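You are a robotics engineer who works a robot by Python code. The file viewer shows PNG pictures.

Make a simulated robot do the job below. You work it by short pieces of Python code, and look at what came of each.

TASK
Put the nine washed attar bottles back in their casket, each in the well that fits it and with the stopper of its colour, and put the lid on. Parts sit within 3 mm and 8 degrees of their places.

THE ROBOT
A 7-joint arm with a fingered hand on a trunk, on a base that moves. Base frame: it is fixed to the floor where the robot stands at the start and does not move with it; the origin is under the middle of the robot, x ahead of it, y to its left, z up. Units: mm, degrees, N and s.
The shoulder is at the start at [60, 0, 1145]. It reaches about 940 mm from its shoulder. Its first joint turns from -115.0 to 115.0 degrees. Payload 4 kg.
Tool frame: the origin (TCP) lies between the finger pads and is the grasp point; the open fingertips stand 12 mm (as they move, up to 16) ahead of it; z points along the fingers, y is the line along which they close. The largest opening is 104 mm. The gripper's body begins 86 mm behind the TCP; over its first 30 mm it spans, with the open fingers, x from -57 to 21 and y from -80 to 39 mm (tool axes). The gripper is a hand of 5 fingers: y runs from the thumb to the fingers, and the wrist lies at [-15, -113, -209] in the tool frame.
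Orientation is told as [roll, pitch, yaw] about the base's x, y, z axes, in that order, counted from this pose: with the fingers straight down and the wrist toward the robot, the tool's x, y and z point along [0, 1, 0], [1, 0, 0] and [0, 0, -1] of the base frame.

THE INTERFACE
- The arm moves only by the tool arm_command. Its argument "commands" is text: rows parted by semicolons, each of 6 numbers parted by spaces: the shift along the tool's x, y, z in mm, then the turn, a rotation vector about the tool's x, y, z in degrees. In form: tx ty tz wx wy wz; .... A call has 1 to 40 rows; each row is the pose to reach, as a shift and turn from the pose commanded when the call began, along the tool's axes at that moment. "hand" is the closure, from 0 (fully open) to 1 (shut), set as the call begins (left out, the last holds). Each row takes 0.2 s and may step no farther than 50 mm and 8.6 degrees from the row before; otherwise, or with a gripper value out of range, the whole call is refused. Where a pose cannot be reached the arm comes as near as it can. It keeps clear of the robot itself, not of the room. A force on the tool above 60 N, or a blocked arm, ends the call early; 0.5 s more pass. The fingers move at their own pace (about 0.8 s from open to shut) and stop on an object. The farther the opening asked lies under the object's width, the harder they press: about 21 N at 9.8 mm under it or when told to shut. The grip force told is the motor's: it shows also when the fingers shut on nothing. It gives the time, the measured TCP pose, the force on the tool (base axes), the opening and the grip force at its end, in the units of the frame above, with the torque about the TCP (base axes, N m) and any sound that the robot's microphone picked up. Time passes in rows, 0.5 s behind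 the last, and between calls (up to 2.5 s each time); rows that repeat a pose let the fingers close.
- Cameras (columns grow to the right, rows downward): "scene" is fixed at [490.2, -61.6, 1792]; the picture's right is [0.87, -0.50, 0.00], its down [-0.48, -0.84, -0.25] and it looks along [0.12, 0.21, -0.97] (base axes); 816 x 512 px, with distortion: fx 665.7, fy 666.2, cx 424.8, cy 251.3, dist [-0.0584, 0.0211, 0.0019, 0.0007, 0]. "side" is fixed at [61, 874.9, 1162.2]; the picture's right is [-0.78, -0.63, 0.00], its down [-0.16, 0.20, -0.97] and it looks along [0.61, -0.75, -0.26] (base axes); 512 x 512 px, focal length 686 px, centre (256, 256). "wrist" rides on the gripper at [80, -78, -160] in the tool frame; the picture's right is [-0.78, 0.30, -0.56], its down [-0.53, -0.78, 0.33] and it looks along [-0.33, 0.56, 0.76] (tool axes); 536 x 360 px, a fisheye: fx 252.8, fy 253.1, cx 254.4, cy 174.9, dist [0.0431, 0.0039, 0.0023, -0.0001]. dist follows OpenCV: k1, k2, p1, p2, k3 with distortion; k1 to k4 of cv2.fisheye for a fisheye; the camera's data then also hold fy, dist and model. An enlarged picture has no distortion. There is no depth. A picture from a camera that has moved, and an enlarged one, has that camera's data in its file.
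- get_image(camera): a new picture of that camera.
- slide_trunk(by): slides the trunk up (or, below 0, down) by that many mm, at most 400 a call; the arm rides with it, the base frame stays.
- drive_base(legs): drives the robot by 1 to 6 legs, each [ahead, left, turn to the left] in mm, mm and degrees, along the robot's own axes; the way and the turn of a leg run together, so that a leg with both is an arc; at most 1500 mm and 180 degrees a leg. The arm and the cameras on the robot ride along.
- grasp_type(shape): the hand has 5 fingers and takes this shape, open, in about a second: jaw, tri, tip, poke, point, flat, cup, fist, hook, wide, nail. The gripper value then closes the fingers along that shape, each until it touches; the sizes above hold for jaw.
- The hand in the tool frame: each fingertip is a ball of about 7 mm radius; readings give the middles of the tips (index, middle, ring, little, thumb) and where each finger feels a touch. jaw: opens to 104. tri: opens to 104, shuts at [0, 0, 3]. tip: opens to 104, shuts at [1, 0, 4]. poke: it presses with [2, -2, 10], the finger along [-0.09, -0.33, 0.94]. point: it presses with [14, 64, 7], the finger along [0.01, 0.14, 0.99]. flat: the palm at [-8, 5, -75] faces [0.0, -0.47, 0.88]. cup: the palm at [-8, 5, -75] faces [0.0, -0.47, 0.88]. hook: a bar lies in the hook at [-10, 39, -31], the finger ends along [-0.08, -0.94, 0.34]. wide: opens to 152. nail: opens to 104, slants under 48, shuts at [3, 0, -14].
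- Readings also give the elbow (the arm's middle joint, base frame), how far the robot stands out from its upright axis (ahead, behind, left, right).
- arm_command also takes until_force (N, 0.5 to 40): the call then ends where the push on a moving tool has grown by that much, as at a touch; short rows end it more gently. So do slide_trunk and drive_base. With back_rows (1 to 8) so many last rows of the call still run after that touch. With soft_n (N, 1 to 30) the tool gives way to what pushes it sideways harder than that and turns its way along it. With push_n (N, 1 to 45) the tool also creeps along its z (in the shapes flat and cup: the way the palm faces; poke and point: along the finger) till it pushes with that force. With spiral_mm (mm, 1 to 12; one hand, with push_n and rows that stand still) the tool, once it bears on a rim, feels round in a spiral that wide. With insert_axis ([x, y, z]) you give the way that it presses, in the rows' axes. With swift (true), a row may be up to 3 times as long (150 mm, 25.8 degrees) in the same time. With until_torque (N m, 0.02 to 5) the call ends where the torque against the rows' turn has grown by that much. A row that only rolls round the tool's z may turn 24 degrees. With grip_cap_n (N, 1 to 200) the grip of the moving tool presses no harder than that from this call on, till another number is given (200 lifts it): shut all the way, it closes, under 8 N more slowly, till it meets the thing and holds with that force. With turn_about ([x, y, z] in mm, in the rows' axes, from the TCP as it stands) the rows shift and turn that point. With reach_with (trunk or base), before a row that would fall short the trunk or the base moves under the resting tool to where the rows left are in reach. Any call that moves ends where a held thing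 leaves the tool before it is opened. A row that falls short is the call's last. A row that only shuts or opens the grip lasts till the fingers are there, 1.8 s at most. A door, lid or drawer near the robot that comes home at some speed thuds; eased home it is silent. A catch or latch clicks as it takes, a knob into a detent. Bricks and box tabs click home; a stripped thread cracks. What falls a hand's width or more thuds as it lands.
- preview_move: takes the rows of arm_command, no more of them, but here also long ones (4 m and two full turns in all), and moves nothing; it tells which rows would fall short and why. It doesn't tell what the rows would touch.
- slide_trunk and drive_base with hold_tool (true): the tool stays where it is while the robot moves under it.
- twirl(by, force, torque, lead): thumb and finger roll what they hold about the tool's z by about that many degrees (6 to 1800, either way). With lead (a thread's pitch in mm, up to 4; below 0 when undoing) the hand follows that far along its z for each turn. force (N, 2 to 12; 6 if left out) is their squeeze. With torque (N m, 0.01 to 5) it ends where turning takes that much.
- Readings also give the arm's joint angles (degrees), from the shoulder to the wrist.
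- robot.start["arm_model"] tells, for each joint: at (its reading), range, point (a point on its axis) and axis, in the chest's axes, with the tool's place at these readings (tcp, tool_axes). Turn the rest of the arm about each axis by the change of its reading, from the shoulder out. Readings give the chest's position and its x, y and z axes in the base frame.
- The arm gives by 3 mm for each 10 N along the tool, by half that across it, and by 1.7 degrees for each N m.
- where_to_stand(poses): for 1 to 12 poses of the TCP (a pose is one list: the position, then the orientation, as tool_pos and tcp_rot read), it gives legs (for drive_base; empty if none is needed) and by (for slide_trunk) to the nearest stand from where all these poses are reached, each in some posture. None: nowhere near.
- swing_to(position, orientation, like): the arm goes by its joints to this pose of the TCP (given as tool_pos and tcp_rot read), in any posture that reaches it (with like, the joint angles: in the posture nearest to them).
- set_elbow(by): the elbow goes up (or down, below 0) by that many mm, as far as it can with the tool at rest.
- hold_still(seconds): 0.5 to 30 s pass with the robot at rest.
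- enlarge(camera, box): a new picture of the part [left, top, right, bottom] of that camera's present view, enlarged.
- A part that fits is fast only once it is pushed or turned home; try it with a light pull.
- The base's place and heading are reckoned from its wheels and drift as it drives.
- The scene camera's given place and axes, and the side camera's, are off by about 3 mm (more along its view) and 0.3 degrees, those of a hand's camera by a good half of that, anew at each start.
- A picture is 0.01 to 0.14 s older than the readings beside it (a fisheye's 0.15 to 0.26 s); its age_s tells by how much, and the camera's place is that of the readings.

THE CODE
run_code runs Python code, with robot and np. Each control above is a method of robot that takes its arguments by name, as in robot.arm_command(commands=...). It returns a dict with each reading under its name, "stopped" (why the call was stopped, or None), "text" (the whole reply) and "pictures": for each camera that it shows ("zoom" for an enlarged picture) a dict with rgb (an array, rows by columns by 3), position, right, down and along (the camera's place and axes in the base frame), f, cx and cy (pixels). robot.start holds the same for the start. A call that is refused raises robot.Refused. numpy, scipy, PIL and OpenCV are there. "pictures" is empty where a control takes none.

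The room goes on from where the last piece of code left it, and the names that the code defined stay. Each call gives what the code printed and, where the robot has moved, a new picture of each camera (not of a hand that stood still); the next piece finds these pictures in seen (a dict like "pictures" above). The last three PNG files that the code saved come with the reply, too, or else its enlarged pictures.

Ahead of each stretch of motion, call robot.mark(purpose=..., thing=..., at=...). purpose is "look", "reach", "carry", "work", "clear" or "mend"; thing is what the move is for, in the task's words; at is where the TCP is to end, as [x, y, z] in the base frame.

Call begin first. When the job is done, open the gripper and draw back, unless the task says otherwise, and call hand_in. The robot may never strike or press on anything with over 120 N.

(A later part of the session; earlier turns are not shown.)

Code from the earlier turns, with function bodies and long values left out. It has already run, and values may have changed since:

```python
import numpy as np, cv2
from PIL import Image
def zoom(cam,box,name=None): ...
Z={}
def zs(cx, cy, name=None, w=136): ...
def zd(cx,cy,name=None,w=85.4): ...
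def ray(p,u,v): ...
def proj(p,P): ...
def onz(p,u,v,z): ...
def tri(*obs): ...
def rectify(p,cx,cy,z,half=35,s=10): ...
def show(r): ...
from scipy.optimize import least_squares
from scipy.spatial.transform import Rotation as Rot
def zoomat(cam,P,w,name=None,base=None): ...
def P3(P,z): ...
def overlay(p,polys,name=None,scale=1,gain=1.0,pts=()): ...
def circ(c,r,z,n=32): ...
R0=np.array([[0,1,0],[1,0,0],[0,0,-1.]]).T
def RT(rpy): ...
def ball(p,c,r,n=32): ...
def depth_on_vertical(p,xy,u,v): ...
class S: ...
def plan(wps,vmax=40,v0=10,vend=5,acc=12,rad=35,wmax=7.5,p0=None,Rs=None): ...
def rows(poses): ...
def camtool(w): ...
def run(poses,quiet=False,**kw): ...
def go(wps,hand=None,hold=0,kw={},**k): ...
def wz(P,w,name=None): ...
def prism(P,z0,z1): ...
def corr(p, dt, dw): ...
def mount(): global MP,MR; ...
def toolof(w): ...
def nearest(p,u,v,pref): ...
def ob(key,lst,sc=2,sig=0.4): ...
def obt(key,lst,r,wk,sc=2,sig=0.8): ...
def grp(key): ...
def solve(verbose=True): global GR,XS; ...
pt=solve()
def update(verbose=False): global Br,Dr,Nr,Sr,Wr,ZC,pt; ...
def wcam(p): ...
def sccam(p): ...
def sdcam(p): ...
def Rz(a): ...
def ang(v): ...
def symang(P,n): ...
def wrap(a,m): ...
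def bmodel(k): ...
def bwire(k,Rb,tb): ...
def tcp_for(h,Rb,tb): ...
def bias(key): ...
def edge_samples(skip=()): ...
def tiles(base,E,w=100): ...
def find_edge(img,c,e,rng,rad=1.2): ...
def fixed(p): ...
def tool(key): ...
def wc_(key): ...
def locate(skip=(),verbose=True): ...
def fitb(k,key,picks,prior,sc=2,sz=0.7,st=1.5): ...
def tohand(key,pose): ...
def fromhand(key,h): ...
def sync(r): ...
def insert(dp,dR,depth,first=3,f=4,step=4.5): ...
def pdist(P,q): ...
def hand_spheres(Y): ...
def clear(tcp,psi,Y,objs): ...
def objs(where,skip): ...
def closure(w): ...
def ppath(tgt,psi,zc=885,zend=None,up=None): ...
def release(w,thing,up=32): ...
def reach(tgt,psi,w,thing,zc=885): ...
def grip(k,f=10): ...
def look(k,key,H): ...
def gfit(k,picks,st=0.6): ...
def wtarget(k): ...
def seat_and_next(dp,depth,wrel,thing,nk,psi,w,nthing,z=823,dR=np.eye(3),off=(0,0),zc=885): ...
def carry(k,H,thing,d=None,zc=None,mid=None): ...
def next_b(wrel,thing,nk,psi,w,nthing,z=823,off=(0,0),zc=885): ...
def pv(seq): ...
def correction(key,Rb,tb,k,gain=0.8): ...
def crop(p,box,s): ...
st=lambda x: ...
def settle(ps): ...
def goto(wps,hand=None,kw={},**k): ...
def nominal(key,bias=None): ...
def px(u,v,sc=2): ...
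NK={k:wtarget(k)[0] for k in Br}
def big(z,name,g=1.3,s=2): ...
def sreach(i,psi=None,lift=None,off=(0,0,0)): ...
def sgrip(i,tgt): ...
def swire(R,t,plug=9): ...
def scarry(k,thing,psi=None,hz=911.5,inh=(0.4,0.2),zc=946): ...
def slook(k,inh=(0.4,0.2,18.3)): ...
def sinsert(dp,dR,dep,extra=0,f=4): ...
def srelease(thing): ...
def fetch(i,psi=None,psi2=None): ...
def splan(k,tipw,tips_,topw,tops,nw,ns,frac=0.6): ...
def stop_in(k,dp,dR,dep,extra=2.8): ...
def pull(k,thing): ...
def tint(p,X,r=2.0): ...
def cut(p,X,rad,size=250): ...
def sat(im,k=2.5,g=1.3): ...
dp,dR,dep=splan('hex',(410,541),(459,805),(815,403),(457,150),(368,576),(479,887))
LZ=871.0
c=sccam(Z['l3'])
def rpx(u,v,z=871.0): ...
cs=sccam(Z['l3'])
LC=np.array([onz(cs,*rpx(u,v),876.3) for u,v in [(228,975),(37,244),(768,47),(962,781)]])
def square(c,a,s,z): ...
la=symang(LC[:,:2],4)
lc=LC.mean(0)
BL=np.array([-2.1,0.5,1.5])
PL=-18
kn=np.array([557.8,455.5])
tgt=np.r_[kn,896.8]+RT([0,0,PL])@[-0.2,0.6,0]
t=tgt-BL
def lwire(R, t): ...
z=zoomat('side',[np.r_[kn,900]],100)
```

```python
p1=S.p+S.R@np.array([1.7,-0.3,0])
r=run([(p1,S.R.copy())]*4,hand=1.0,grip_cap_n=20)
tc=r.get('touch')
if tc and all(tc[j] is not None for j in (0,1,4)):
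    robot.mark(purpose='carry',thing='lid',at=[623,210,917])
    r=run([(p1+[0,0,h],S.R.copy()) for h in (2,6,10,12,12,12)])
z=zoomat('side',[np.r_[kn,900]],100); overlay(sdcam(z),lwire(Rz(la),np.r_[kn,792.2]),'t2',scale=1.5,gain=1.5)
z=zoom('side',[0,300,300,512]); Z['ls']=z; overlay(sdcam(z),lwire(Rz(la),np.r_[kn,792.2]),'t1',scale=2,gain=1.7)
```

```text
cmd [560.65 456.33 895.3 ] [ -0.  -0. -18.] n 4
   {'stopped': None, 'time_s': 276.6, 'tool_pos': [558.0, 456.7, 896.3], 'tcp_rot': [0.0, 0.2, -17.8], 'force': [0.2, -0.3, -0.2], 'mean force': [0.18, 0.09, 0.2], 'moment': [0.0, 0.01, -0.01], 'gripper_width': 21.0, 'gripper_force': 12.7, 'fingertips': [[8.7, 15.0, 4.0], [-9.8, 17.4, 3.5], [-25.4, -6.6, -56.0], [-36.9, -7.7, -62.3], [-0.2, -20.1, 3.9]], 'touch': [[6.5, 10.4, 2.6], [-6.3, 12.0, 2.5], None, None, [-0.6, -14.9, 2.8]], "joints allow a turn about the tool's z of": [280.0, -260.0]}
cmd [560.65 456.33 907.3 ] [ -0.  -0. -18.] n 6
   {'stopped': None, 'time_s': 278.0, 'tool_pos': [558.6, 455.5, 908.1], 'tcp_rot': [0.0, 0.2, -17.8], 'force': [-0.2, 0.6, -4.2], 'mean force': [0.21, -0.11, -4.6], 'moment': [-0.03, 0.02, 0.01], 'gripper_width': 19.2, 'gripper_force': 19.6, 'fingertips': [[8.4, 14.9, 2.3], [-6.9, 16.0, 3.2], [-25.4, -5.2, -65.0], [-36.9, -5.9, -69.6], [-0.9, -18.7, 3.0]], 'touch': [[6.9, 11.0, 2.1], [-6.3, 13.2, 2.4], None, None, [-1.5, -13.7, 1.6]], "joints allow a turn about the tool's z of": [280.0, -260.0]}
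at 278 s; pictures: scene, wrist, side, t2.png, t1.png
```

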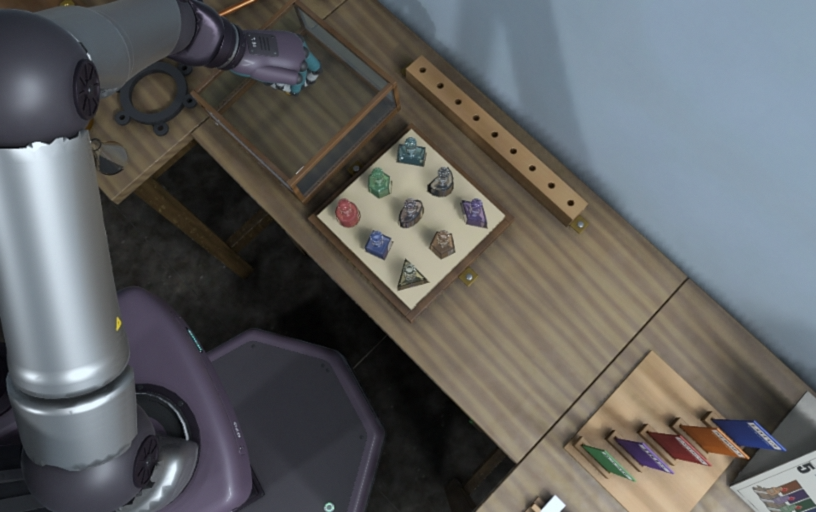

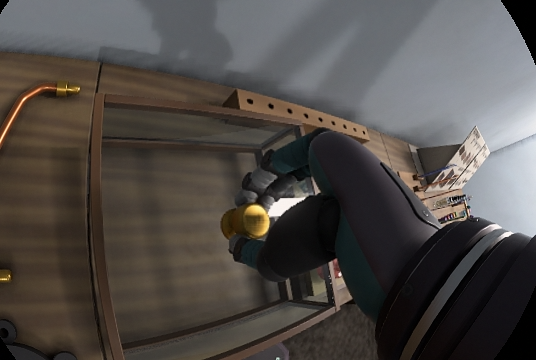

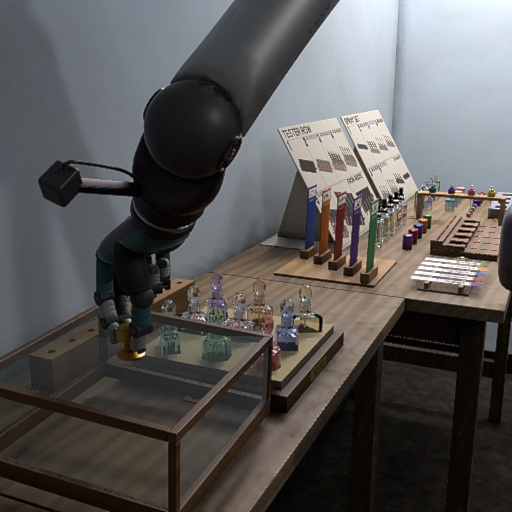

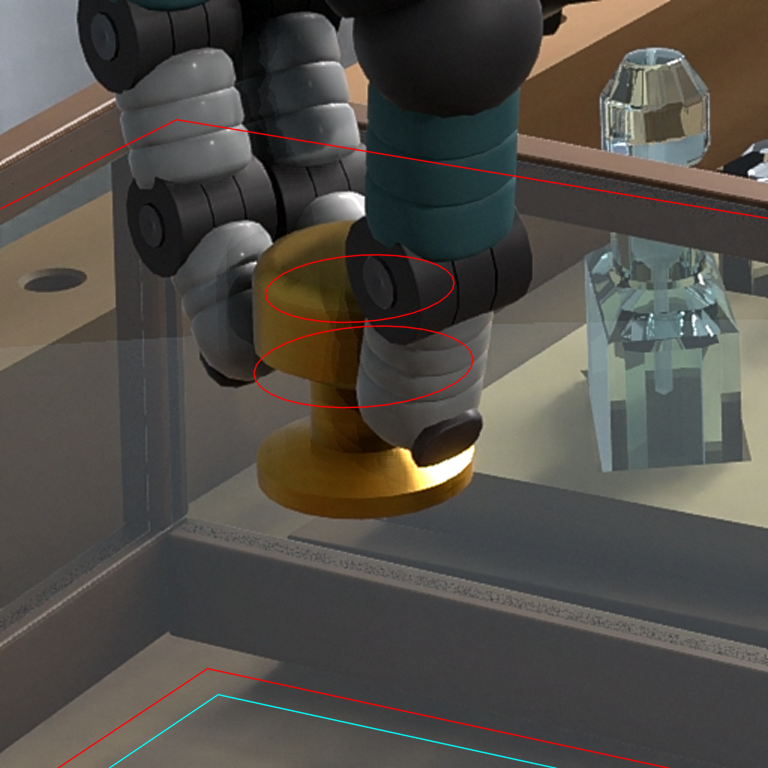

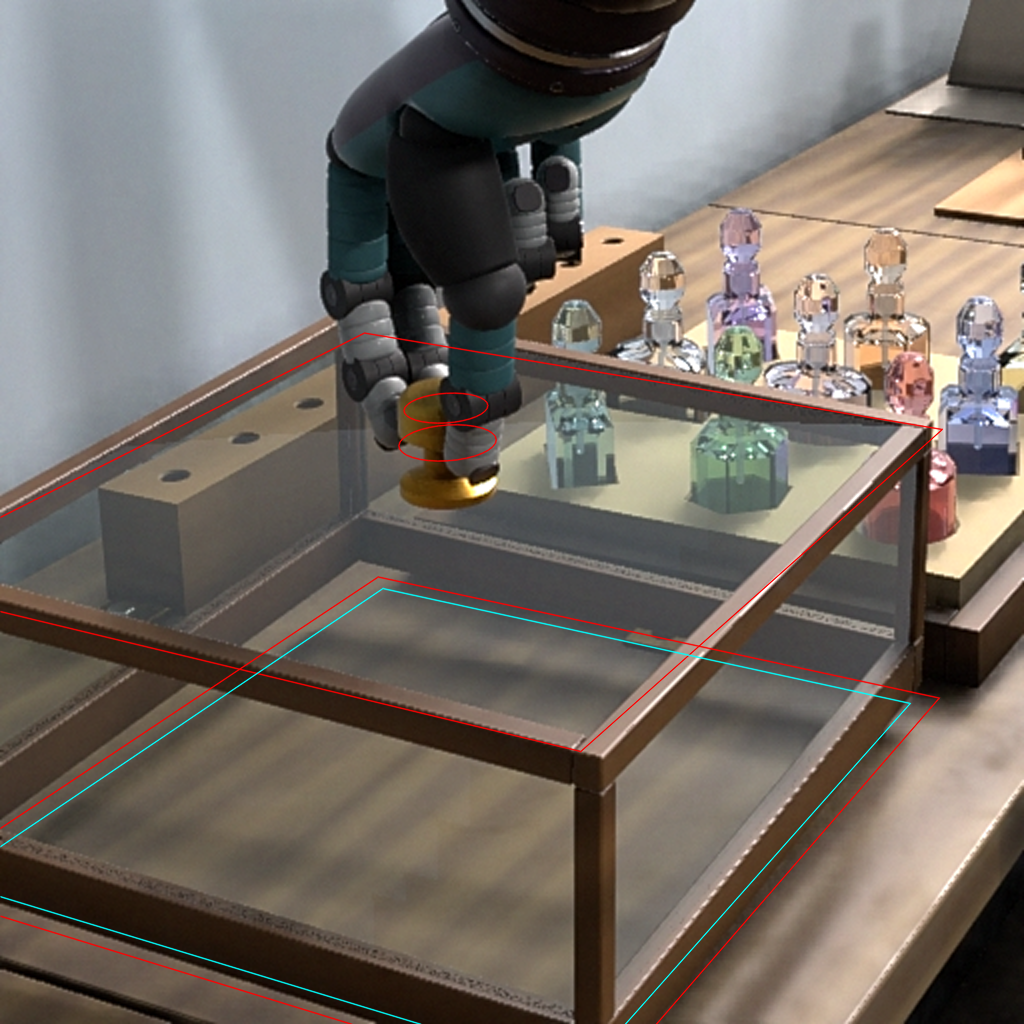

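```python
Z['lc']=zoom('scene',[180,0,420,215]); overlay(sccam(Z['lc']),[],'t1',scale=1.5,gain=1.7)
Z['lw2']=zoom('wrist',[75,75,345,345]); overlay(wcam(Z['lw2']),[],'t2',scale=2,gain=1.9)
```

```text
at 278 s; pictures: t1.png, t2.png
```

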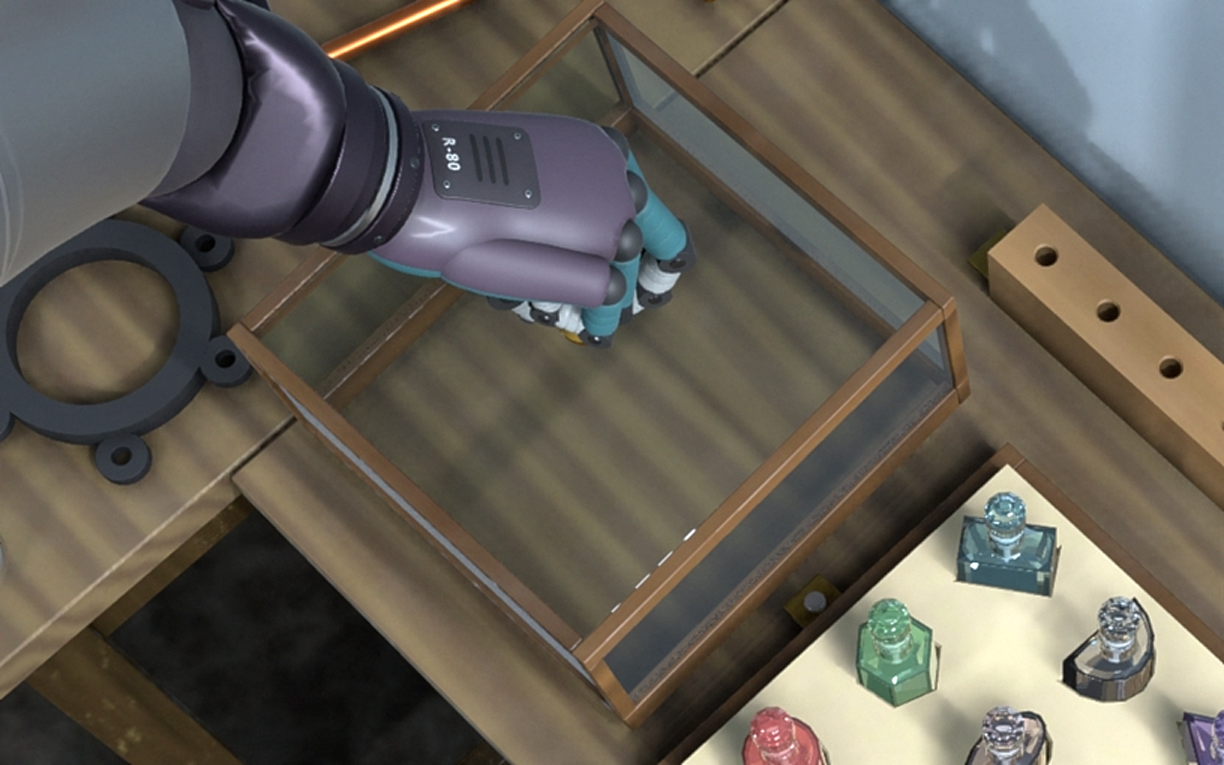

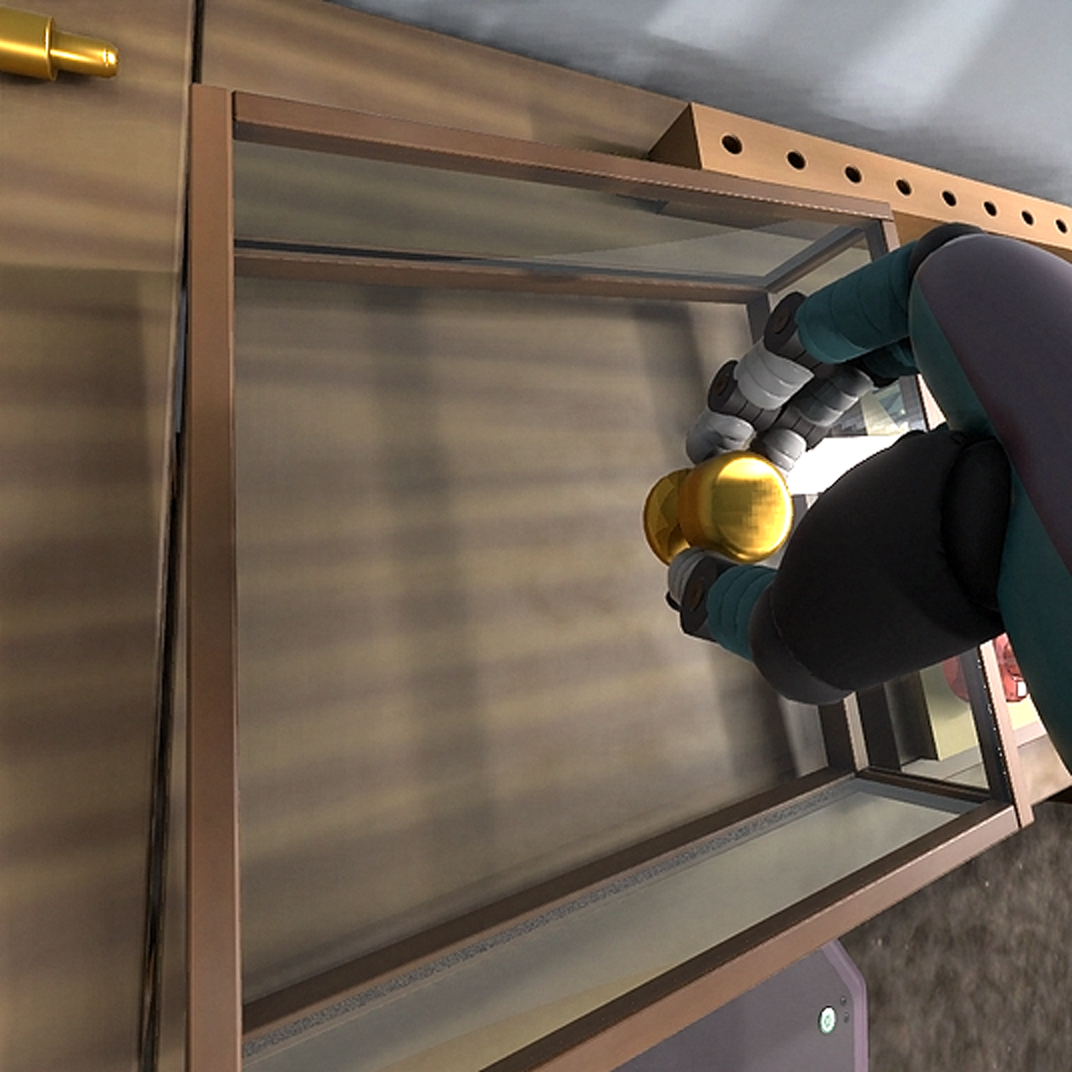

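```python
LM={'T':square((0,0),0,221.3,94.1),'B':square((0,0),0,221.3,0),'I':square((0,0),0,207,0)}
def fitl(views,prior,sp=(8,8,8,4,4,4)):
    Rb,tb=prior; O=[]
    for c,sc,pk in views:
        for kind,u,v in pk:
            uv=np.array(px(u,v,sc)); C=LM[kind]; O.append((c,C[np.linalg.norm(proj(c,C@Rb.T+tb)-uv,axis=1).argmin()],uv))
    def pose(x): return Rot.from_rotvec(x[3:],degrees=True).as_matrix()@Rb,tb+x[:3]
    def res(x):
        R,t=pose(x); o=[]
        for c,m,uv in O:
            X=R@m+t; o+=list((proj(c,[X])[0]-uv)/c['f']*np.dot(X-c['position'],c['along'])/0.5)
        return np.r_[o,x/np.array(sp)]
    s=least_squares(res,np.zeros(6)); R,t=pose(s.x)
    print('lid',t,Rot.from_matrix(R@Rz(-DA)).as_rotvec(degrees=True),'res',res(s.x)[:-6]*0.5); return R,t
DA=symang(Dr[:,:2],4); DC=Dr.mean(0)
pr=(Rz(la+2),np.r_[kn,795.])
vs=[(sccam(Z['lc']),1.5,[('T',227,333),('T',956,298),('T',589,670),('B',632,727),('B',971,394)]),(sdcam(Z['ls']),2,[('T',599,761),('T',930,423),('B',921,684)])]
LP=fitl(vs,pr)
cw=nominal('lw2',BL*[1,1,0])
vw=[(cw,2,[('T',191,85),('T',889,204),('T',1033,821),('I',747,303),('I',828,768)])]
LPw=fitl(vw,LP)
LPa=fitl(vs+vw,LP)
```

```text
lid [563.56 454.59 794.23] [-0.08 -2.35  1.79] res [ 0.49  0.31 -0.39  0.12 -1.39 -2.22  1.12  1.76  0.07 -0.08  0.22 -1.06  0.38  0.23 -0.5   0.74]
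lid [563.87 455.3  793.52] [-0.82 -3.01  1.27] res [-0.11 -0.18  0.16 -0.15 -0.09  0.28 -0.15  0.63  0.2  -0.58]
lid [563.5  454.81 794.48] [-0.09 -2.63  1.66] res [ 0.12  0.27 -1.03  0.04 -2.27 -2.13  0.66  1.63 -0.15 -0.34  0.08 -0.32  0.78  0.66 -0.47  1.09  1.08 -0.48  0.11 -0.09  0.99 -1.22 -0.87  0.7
  0.82 -1.17]
at 278 s; pictures: none, as the robot has not moved
```

```python
Rl=Rot.from_rotvec([-0.35,-2.7,1.55],degrees=True).as_matrix()@Rz(DA); tl=np.array([563.6,454.9,794.1])
def lid_target(Rl,tl,tcp,z):
    dR=Rz(DA)@Rl.T; return np.r_[DC[:2],z]-dR@(tl-tcp)-(tcp-S.p), dR@S.R
p,R=lid_target(Rl,tl,S.p+BL*[1,1,0],843.0); print(p,Rot.from_matrix(R@R0.T).as_euler('xyz',degrees=True))
zc=p[2]+57
robot.mark(purpose='carry',thing='lid',at=(p-[0,0,40]).round().tolist())
r=goto([(np.r_[S.p[:2],zc],R),(np.r_[p[:2],zc],R),(p,R)],rad=14,v0=6,vend=2,acc=5,vmax=28)
r=robot.hold_still(seconds=0.5); print(r['tool_pos'],r.get('mean force'),r['touch'])
def lshots(tag,z0):
    for j,(cam,cn) in enumerate([('side',0),('side',3),('scene',3),('scene',2)]):
        X=square(DC,DA,212,z0)[cn]; Z[tag+str(j)]=zoomat(cam,[X],70 if cam=='side' else 100)
LP=(Rz(DA),np.r_[DC[:2],843.]); G=[(Dr,(0,255,0))]
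Z['ls2']=zoom('side',[110,210,370,420]); overlay(sdcam(Z['ls2']),lwire(*LP)+G,'t1',scale=2,gain=1.5)
Z['lc2']=zoom('scene',[290,90,540,330]); overlay(sccam(Z['lc2']),lwire(*LP)+G,'t2',scale=1.6,gain=1.5)
Z['lw3']=zoom('wrist',[75,75,345,345]); locate(); overlay(wc_('lw3'),lwire(*LP)+G,'t3',scale=2,gain=1.5); print(tool('lw3')[0]-S.p)
```

```text
[625.74 211.25 956.32] [ -0.54   2.67 -19.56]
cmd [625.74 211.25 956.32] [ -0.54   2.67 -19.56] n 21
   {'stopped': None, 'time_s': 282.5, 'tool_pos': [624.3, 212.6, 957.9], 'tcp_rot': [-0.4, 2.7, -19.3], 'force': [0.9, 1.2, -4.3], 'moment': [0.0, 0.06, -0.02], 'gripper_width': 18.7, 'gripper_force': 19.6, 'fingertips': [[8.5, 13.8, 3.4], [-8.0, 15.2, 2.7], [-25.5, -3.5, -66.5], [-36.9, -5.9, -69.6], [-0.4, -14.8, 2.4]], 'touch': [[6.7, 13.6, -2.6], [-5.2, 12.7, 4.3], None, None, [-1.0, -10.4, 0.8]], "joints allow a turn about the tool's z of": [300.0, -250.0]}
[-26.2, 26.7, 1.3, 117.6, 111.7, -27.0, -73.2]
[624.3, 212.5, 957.9] [0.02, 0.46, -3.78] [[6.8, 13.4, -3.0], [-6.2, 13.7, 4.3], None, None, [-0.8, -10.4, 0.9]]
locate [ 1.17  0.1  -0.39  0.09 -0.02  0.2 ] n 135 inl 97 med 0.15 {'deck': 23, 'rect': 11, 'hex': 8, 'half': 16, 'sq': 5, 'rh': 2, 'pent': 0, 'tri': 20, 'round': 5, 'oval': 7}
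[-1.65 -0.02  1.74]
at 283 s; pictures: scene, wrist, side, t1.png, t2.png, t3.png
```

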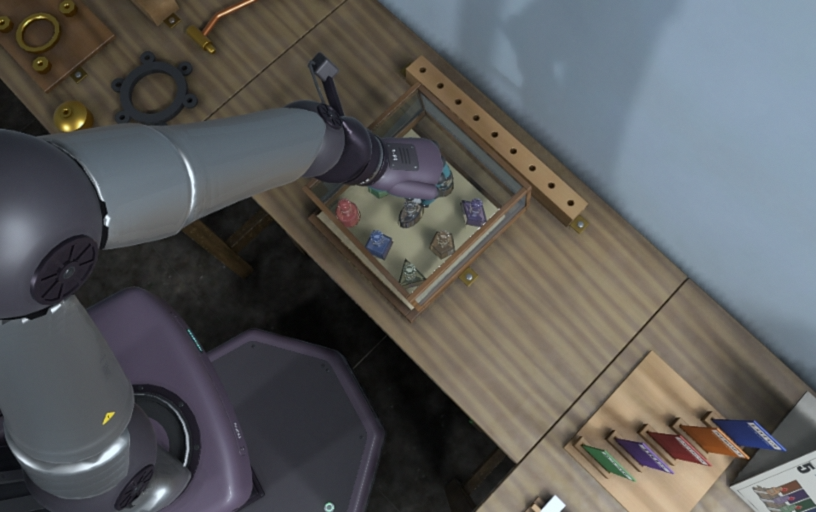

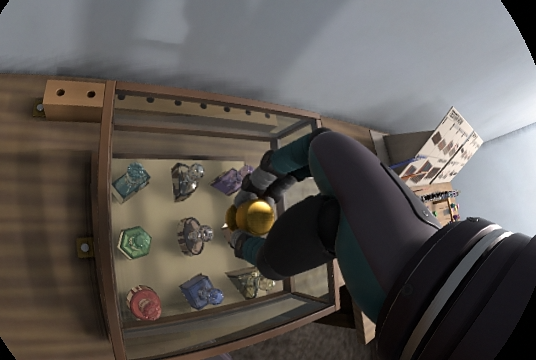

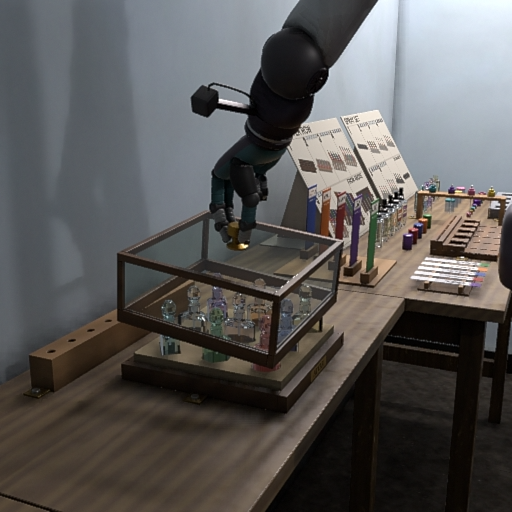

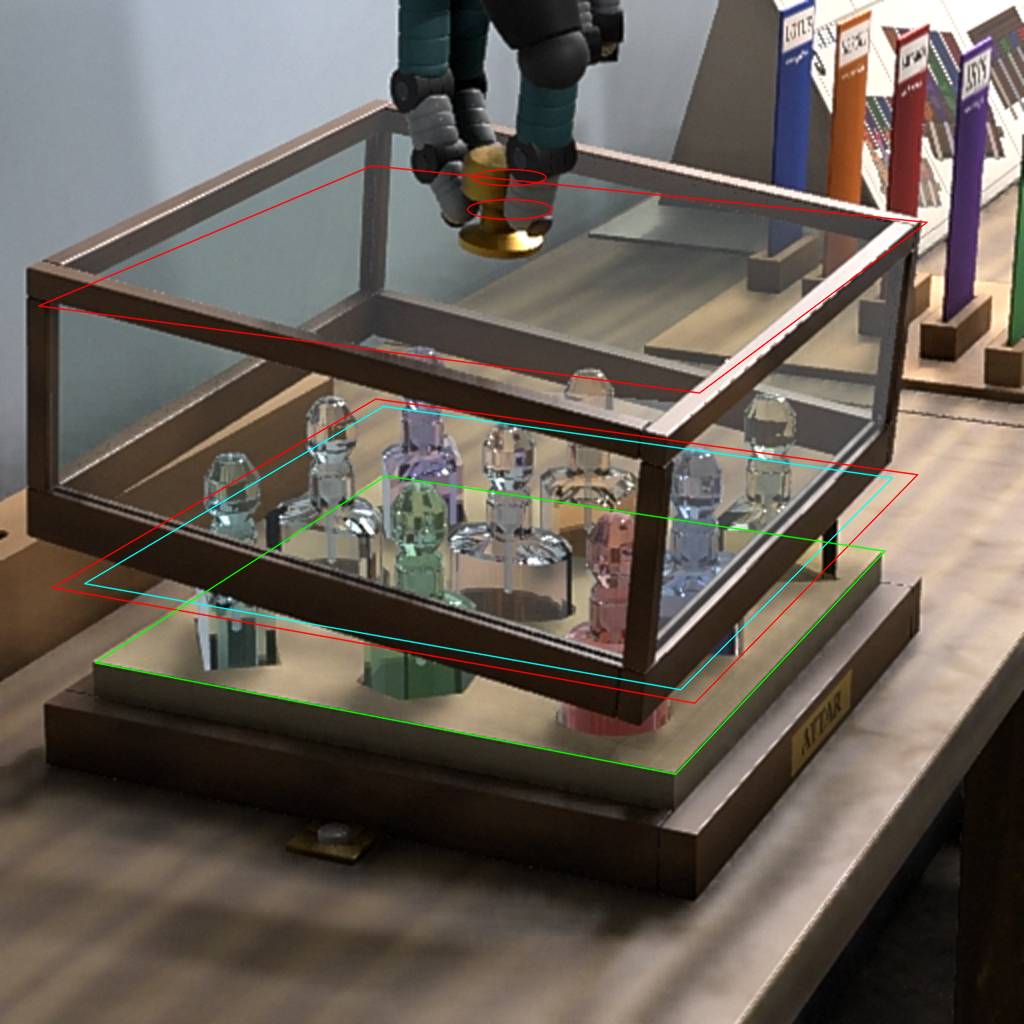

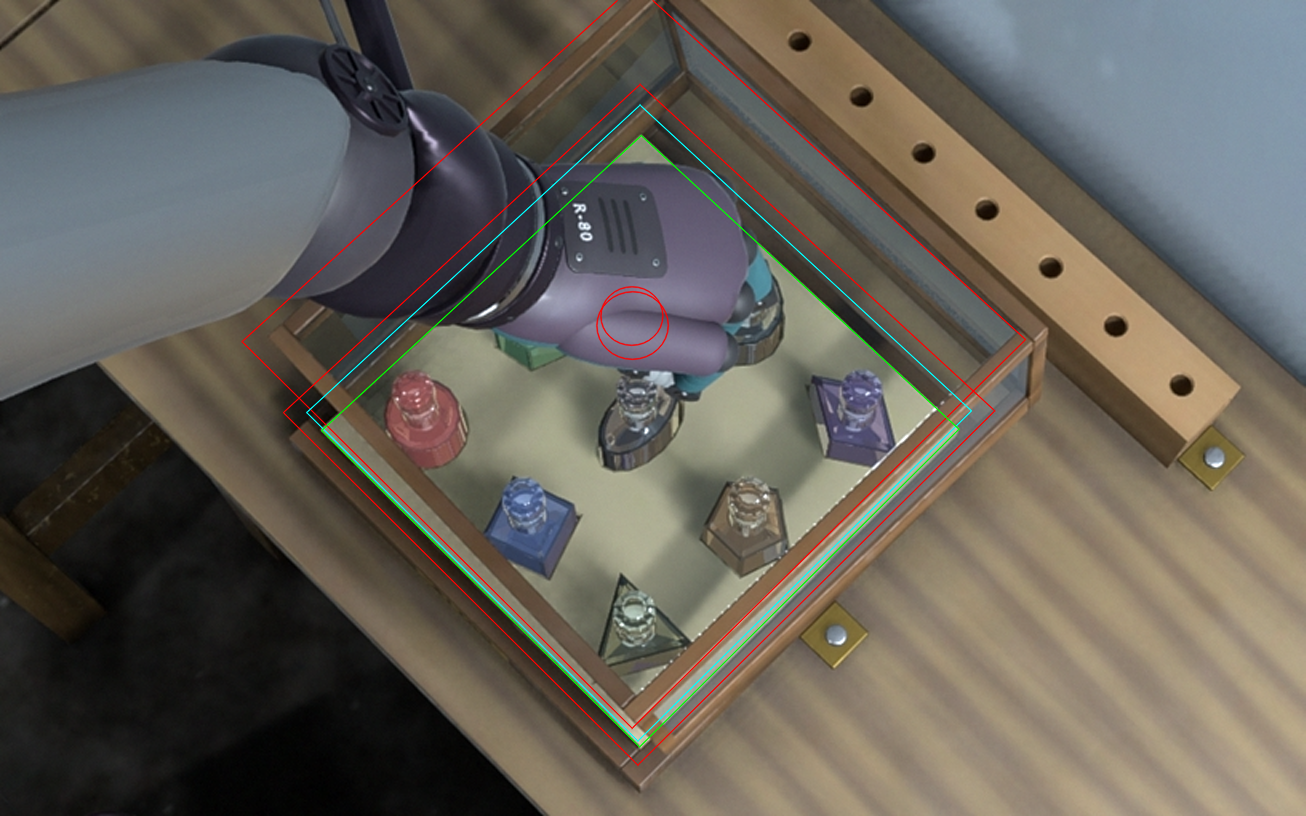

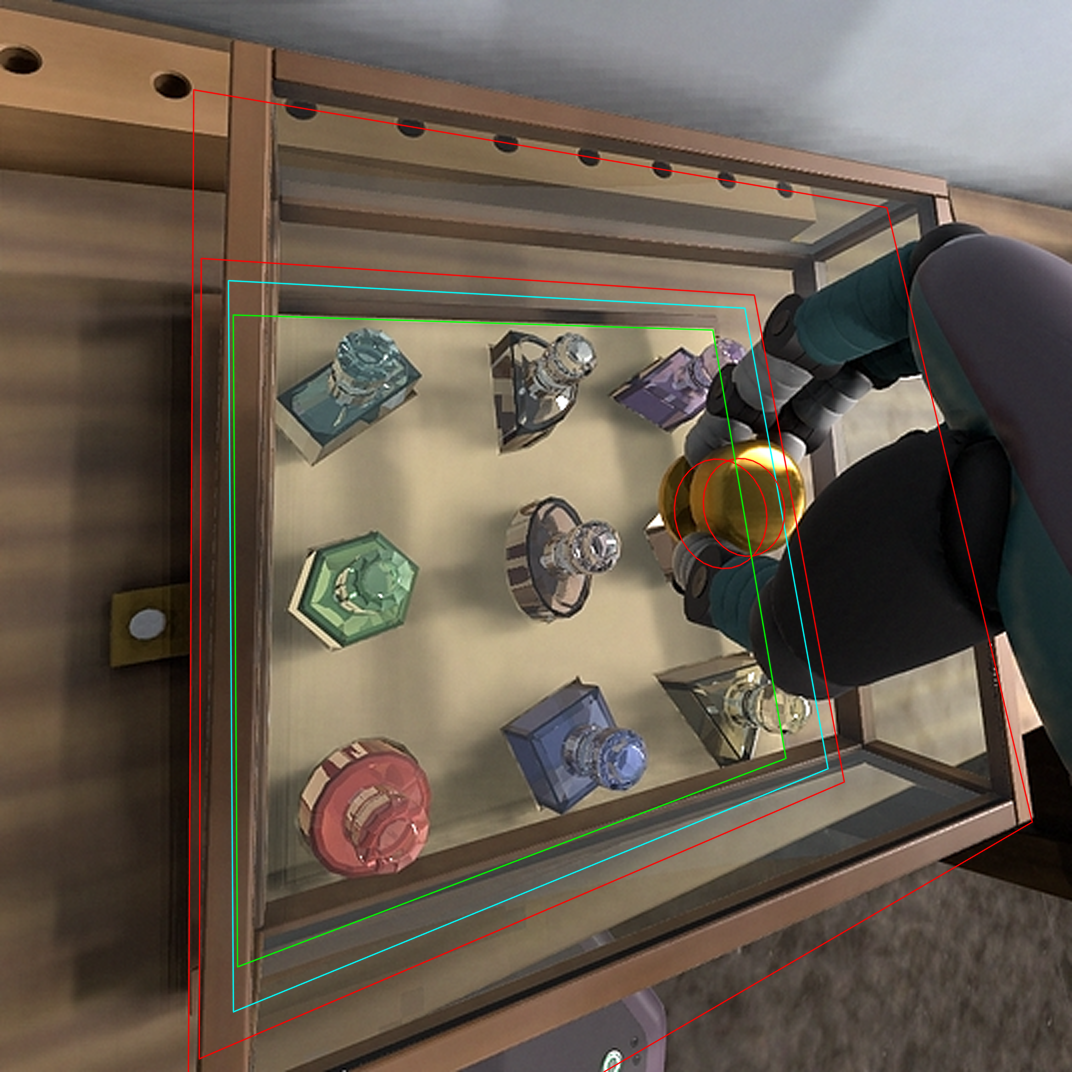

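```python
import inspect
np.set_printoptions(precision=2,suppress=True)
print(LM)
V=[(sdcam(Z['ls2']),2,[('T',27,268),('T',381,99),('T',920,218),('T',661,441),('B',29,537),('B',642,724),('B',889,467)]),
   (sccam(Z['lc2']),1.6,[('T',270,336),('T',1047,331),('T',639,733),('B',1042,405),('B',663,750)]),
   (wc_('lw3'),2,[('T',231,40),('T',946,180),('T',1027,822),('I',793,271),('I',838,733)])]
Rl,tl=fitl(V,(Rot.from_euler('y',-7,degrees=True).as_matrix()@Rz(DA),np.array([635,207,849.])),sp=(20,20,20,10,10,10))
print((LM['B']@Rl.T+tl))
overlay(V[0][0],lwire(Rl,tl),'a',2); overlay(V[1][0],lwire(Rl,tl),'b',1.6); overlay(V[2][0],lwire(Rl,tl),'c',2)
```

```text
{'T': array([[-110.65,  110.65,   94.1 ],
       [ 110.65,  110.65,   94.1 ],
       [ 110.65, -110.65,   94.1 ],
       [-110.65, -110.65,   94.1 ]]), 'B': array([[-110.65,  110.65,    0.  ],
       [ 110.65,  110.65,    0.  ],
       [ 110.65, -110.65,    0.  ],
       [-110.65, -110.65,    0.  ]]), 'I': array([[-103.5,  103.5,    0. ],
       [ 103.5,  103.5,    0. ],
       [ 103.5, -103.5,    0. ],
       [-103.5, -103.5,    0. ]])}
lid [640.82 203.97 848.24] [-2.31 -7.06 -2.23] res [ 0.35  0.16 -0.33  0.52  0.96  1.41  0.8  -0.65 -0.09 -0.6  -1.35  0.83  1.26 -1.5  -0.34  0.32  0.11  0.26 -2.14 -3.17 -0.2  -2.26  1.74  2.62
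  1.51 -0.17 -0.31  0.35  0.92 -1.46 -0.34  0.19 -0.91  0.69]
[[509.56 286.85 828.52]
 [723.85 336.53 852.77]
 [772.08 121.09 867.97]
 [557.8   71.41 843.71]]
at 283 s; pictures: a.png, b.png, c.png
```

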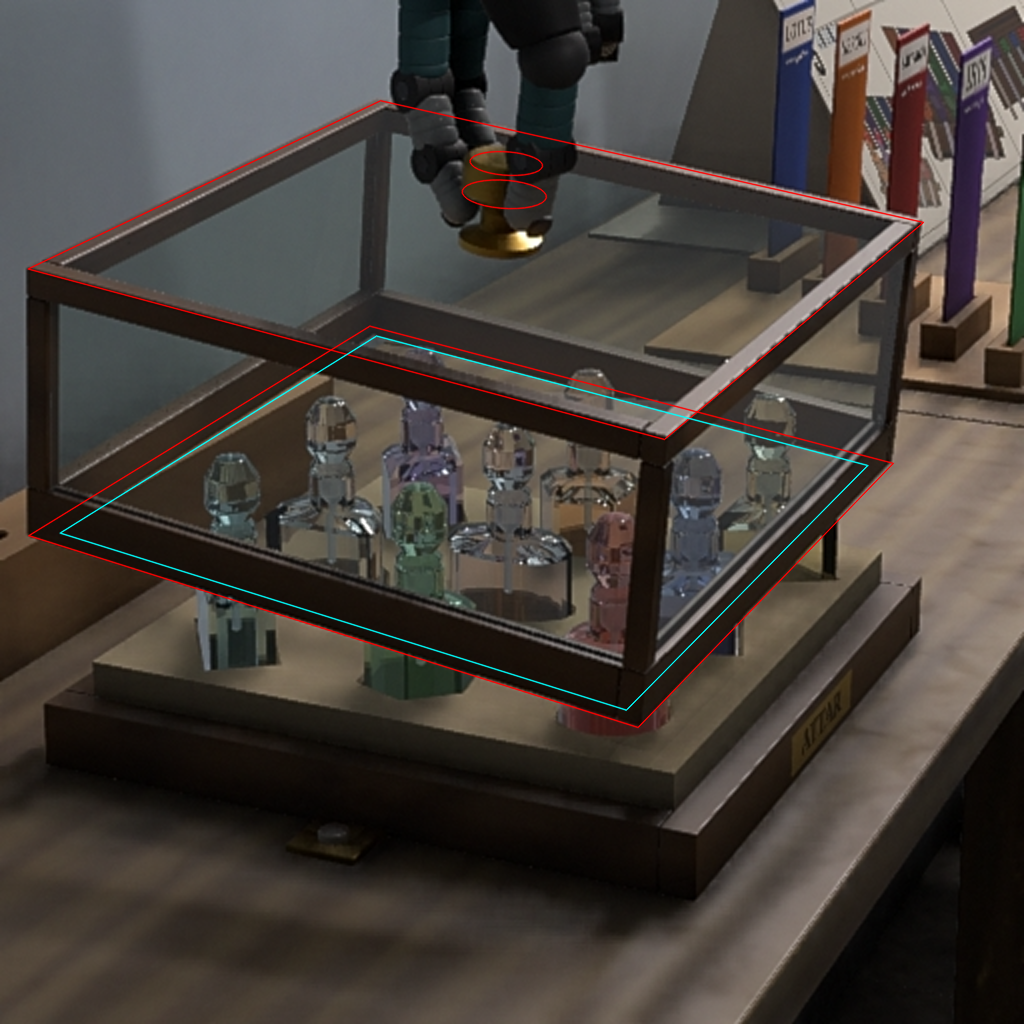

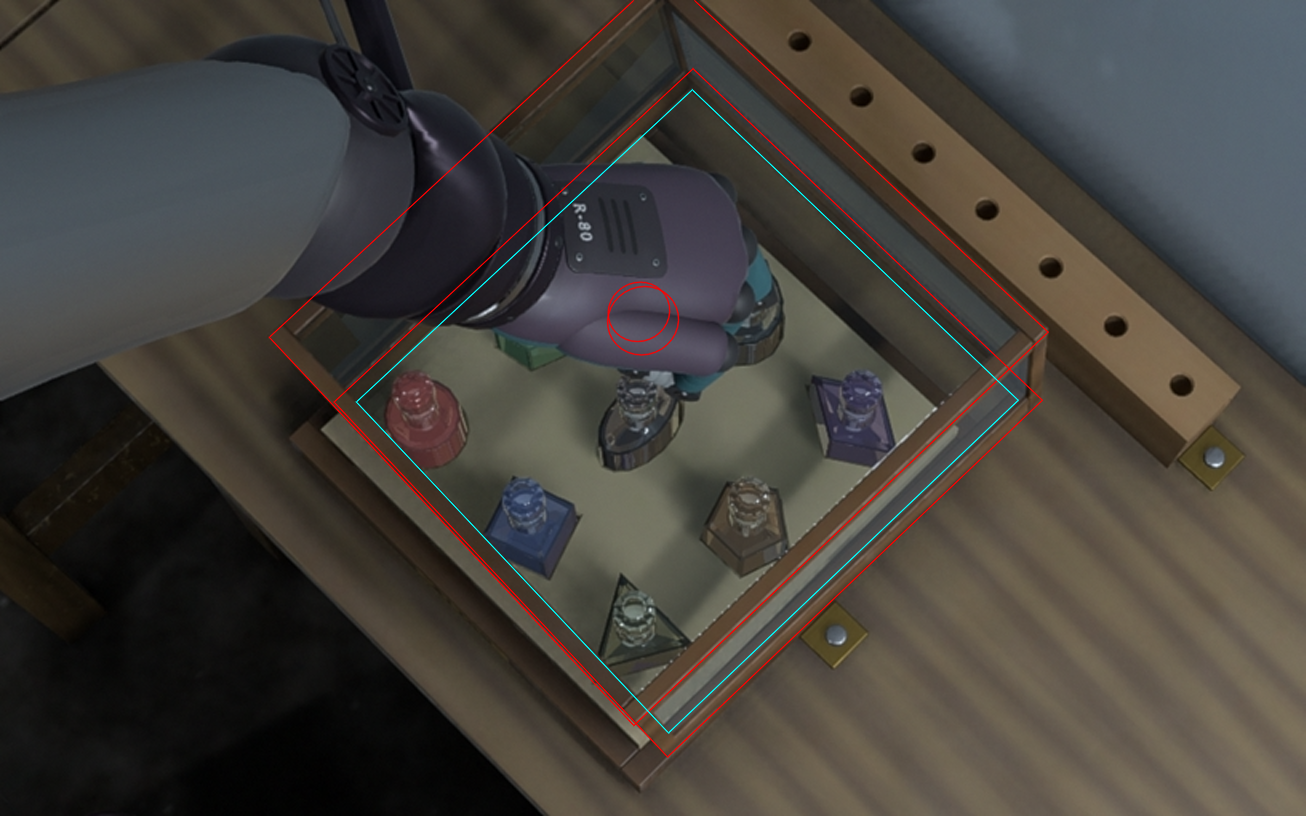

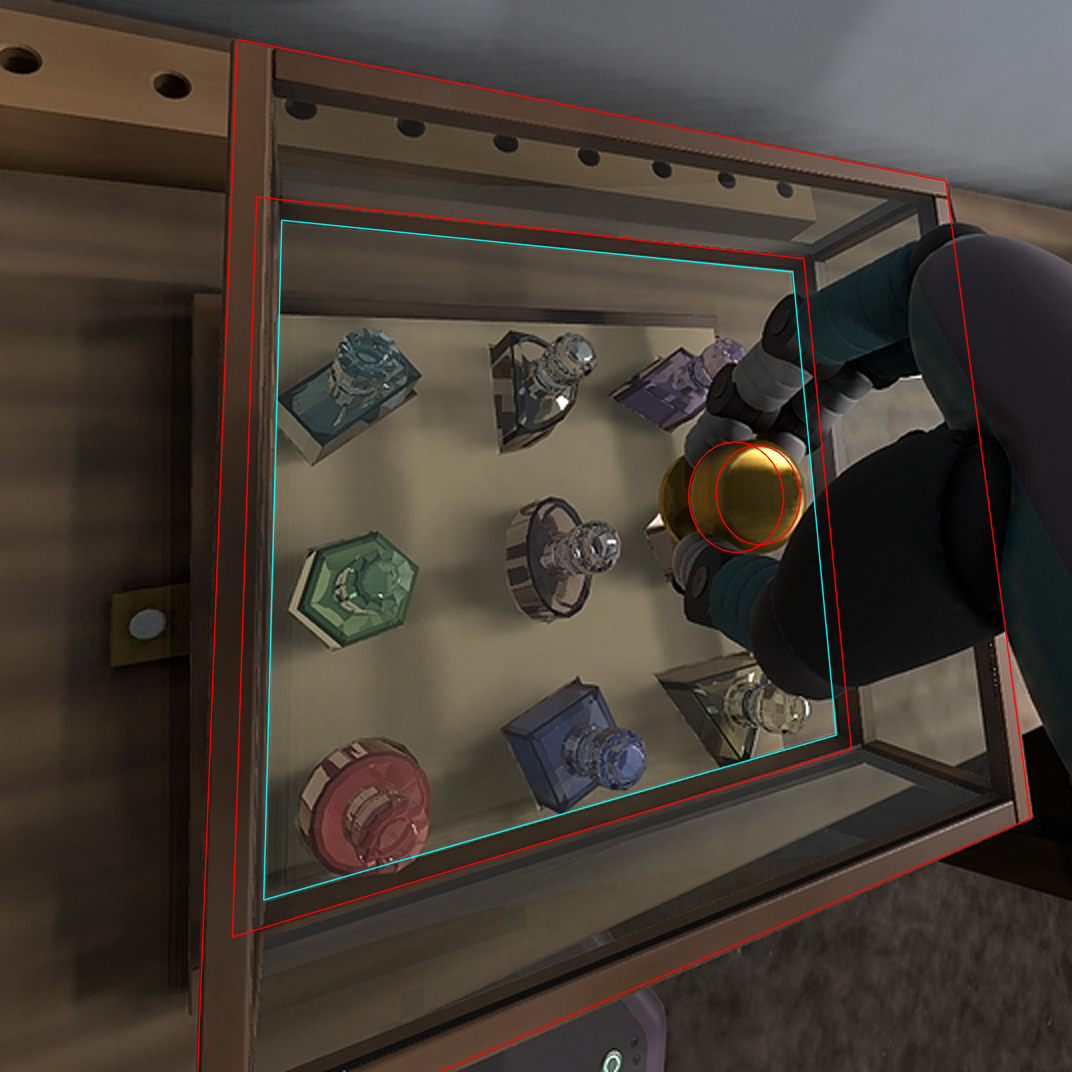

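```python
print(NK)
print(Wr.keys())
for k,W in Wr.items():
    W=np.array(W); 
    for z in (825,838):
        Q=np.c_[W[:,:2],np.full(len(W),z)]
        L=(Q-tl)@Rl
        i=np.abs(L[:,:2]).max(1).argmax()
        print(k,z,L[i])
Z['e1']=zoomat('side',np.array([[545,262,830.]]),90,'a')
Z['e2']=zoomat('scene',np.array([[545,262,830.]]),100,'b')
Z['e3']=zoomat('wrist',np.array([[545,262,830.]]),130,'c')
```

```text
{'hex': array([605.84, 276.03]), 'rh': array([706.75, 162.5 ]), 'pent': array([641.35, 144.94]), 'tri': array([575.78, 127.34]), 'rect': array([671.5 , 293.46]), 'sq': array([558.02, 192.9 ]), 'half': array([689.16, 228.9 ]), 'round': array([540.34, 258.62]), 'oval': array([623.6 , 210.68])}
dict_keys(['rect', 'hex', 'half', 'sq', 'rh', 'pent', 'tri', 'round', 'oval'])
rect 825 [ 43.94 107.29 -20.87]
rect 838 [ 45.36 106.39  -7.98]
hex 825 [-24.91  99.81 -13.78]
hex 838 [-23.48  98.92  -0.89]
half 825 [ 73.23  28.67 -29.55]
half 838 [ 74.65  27.78 -16.66]
sq 825 [-107.09   18.13  -10.35]
sq 838 [-105.67   17.24    2.54]
rh 825 [ 53.14 -82.64 -35.03]
rh 838 [ 54.57 -83.54 -22.14]
pent 825 [ -7.99 -76.1  -27.83]
pent 838 [ -6.57 -76.99 -14.93]
tri 825 [-112.26  -59.95  -15.18]
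tri 838 [-110.83  -60.85   -2.29]
round 825 [-106.43   76.11   -6.41]
round 838 [-105.     75.21    6.48]
oval 825 [-42.47  10.65 -18.01]
oval 838 [-41.05   9.75  -5.12]
at 283 s; pictures: a.png, b.png, c.png
```

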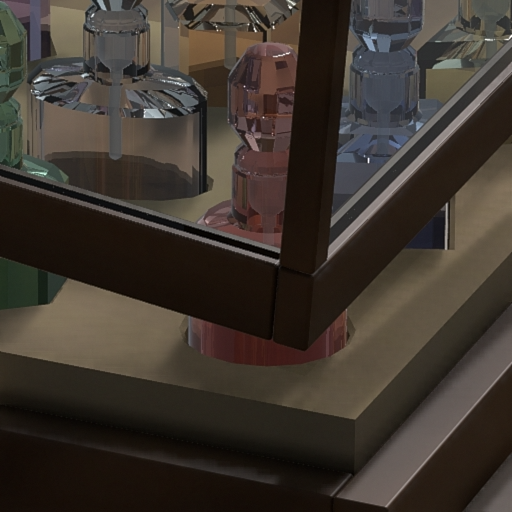

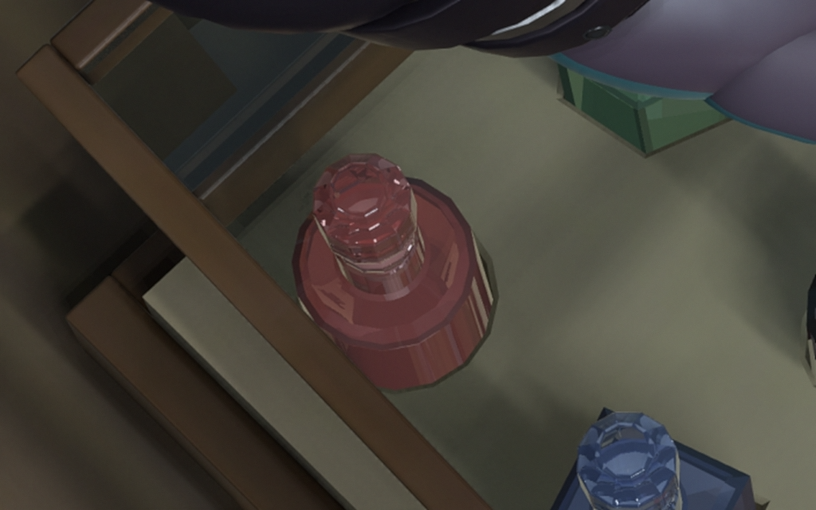

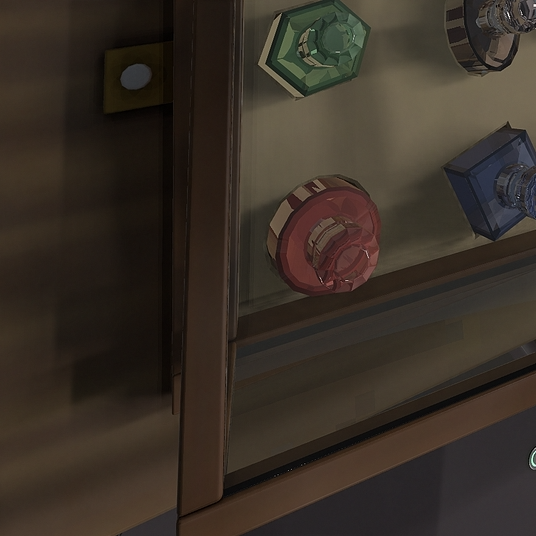

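```python
tcp=S.p+np.array([-1.65,0,1.7])
p1,R1=lid_target(Rl,tl,tcp,843)
print(p1,Rot.from_matrix(R1@R0.T).as_euler('xyz',degrees=True), p1-S.p)
rv=Rot.from_matrix(R1@S.R.T).as_rotvec()
ss=[0.06,0.2,0.4,0.6,0.8,0.94,1.0,1.0]
ps=[(S.p+(p1-S.p)*s+np.array([0,0,3*np.sin(np.pi*s)]),Rot.from_rotvec(rv*s).as_matrix()@S.R) for s in ss]
print(robot.preview_move(commands=rows(ps))['text'])
```

```text
[621.68 212.88 952.51] [ -0.58  10.1  -17.34] [-4.06  1.62 -3.81]
every row is in reach
fingertips at the last pose, as now bent (base frame): [[634.0, 218.0, 948.0], [631.0, 201.0, 948.0], [620.0, 187.0, 1020.0], [615.0, 176.0, 1024.0], [605.0, 217.0, 954.0]]
at 283 s; pictures: scene, wrist, side
```

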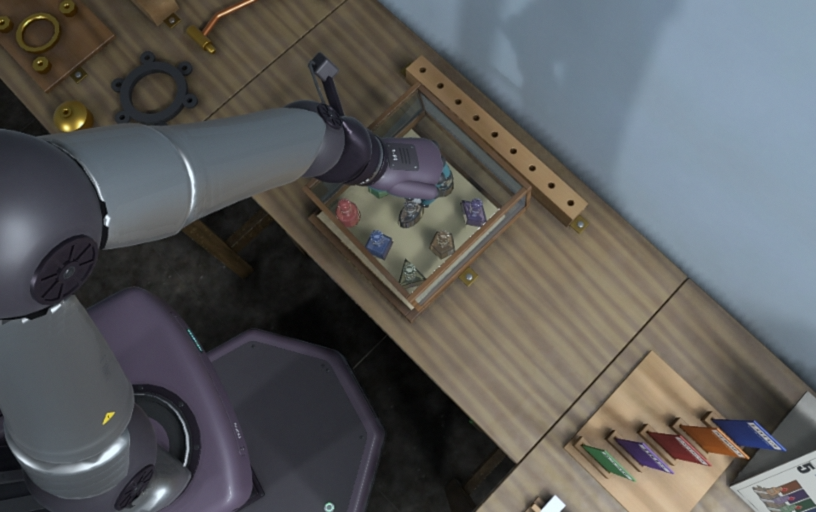

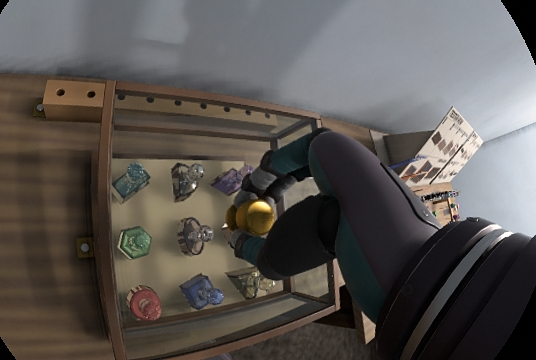

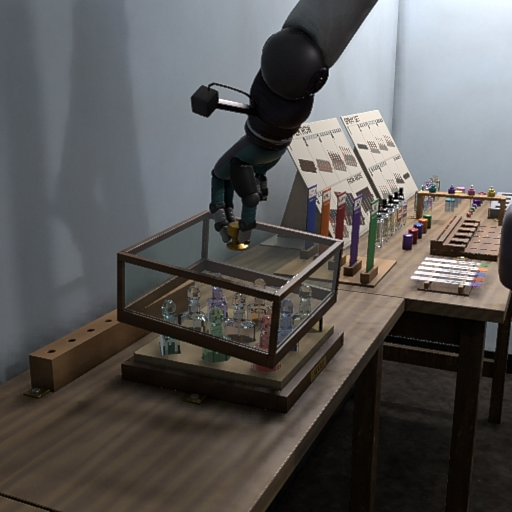

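```python
robot.mark(purpose='mend',thing='lid',at=p1.round().tolist())
r=run(ps+[ps[-1]]); print(r['joint angles'])
Z['ls3']=zoomat('side',np.array([[623,210,880.]]),256)
Z['lc3']=zoomat('scene',np.array([[623,210,880.]]),380)
Z['lw4']=zoom('wrist',[60,40,380,360])
locate()
tcp1=S.p+np.array([-1.65,0,1.7])
Rp,tp=Rz(DA),np.r_[DC[:2],843]
overlay(sdcam(Z['ls3']),lwire(Rp,tp),'a',2); overlay(sccam(Z['lc3']),lwire(Rp,tp),'b',1.6); overlay(wc_('lw4'),lwire(Rp,tp),'c',2)
```

```text
cmd [621.68 212.88 952.51] [ -0.58  10.1  -17.34] n 9
   {'stopped': None, 'time_s': 284.8, 'tool_pos': [618.7, 212.3, 954.2], 'tcp_rot': [-0.6, 10.0, -17.2], 'force': [0.1, 0.1, -4.1], 'mean force': [-0.32, -0.01, -4.58], 'moment': [0.01, 0.03, 0.02], 'gripper_width': 17.5, 'gripper_force': 19.9, 'fingertips': [[8.5, 13.8, 3.4], [-9.6, 13.4, 3.2], [-25.5, -3.5, -66.5], [-36.9, -5.9, -69.6], [-0.1, -16.6, 2.4]], 'touch': [[6.7, 13.3, -3.1], [-7.2, 12.4, 4.9], None, None, [0.1, -10.8, 1.9]], "joints allow a turn about the tool's z of": [310.0, -60.0]}
[-16.7, 27.6, 9.2, 114.6, 125.8, -27.7, -92.2]
locate [ 0.62 -0.26  1.86 -0.01  0.01  0.11] n 175 inl 119 med 0.25 {'deck': 67, 'rect': 13, 'hex': 9, 'half': 10, 'sq': 5, 'rh': 0, 'pent': 0, 'tri': 4, 'round': 6, 'oval': 5}
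at 285 s; pictures: scene, wrist, side, a.png, b.png, c.png
```

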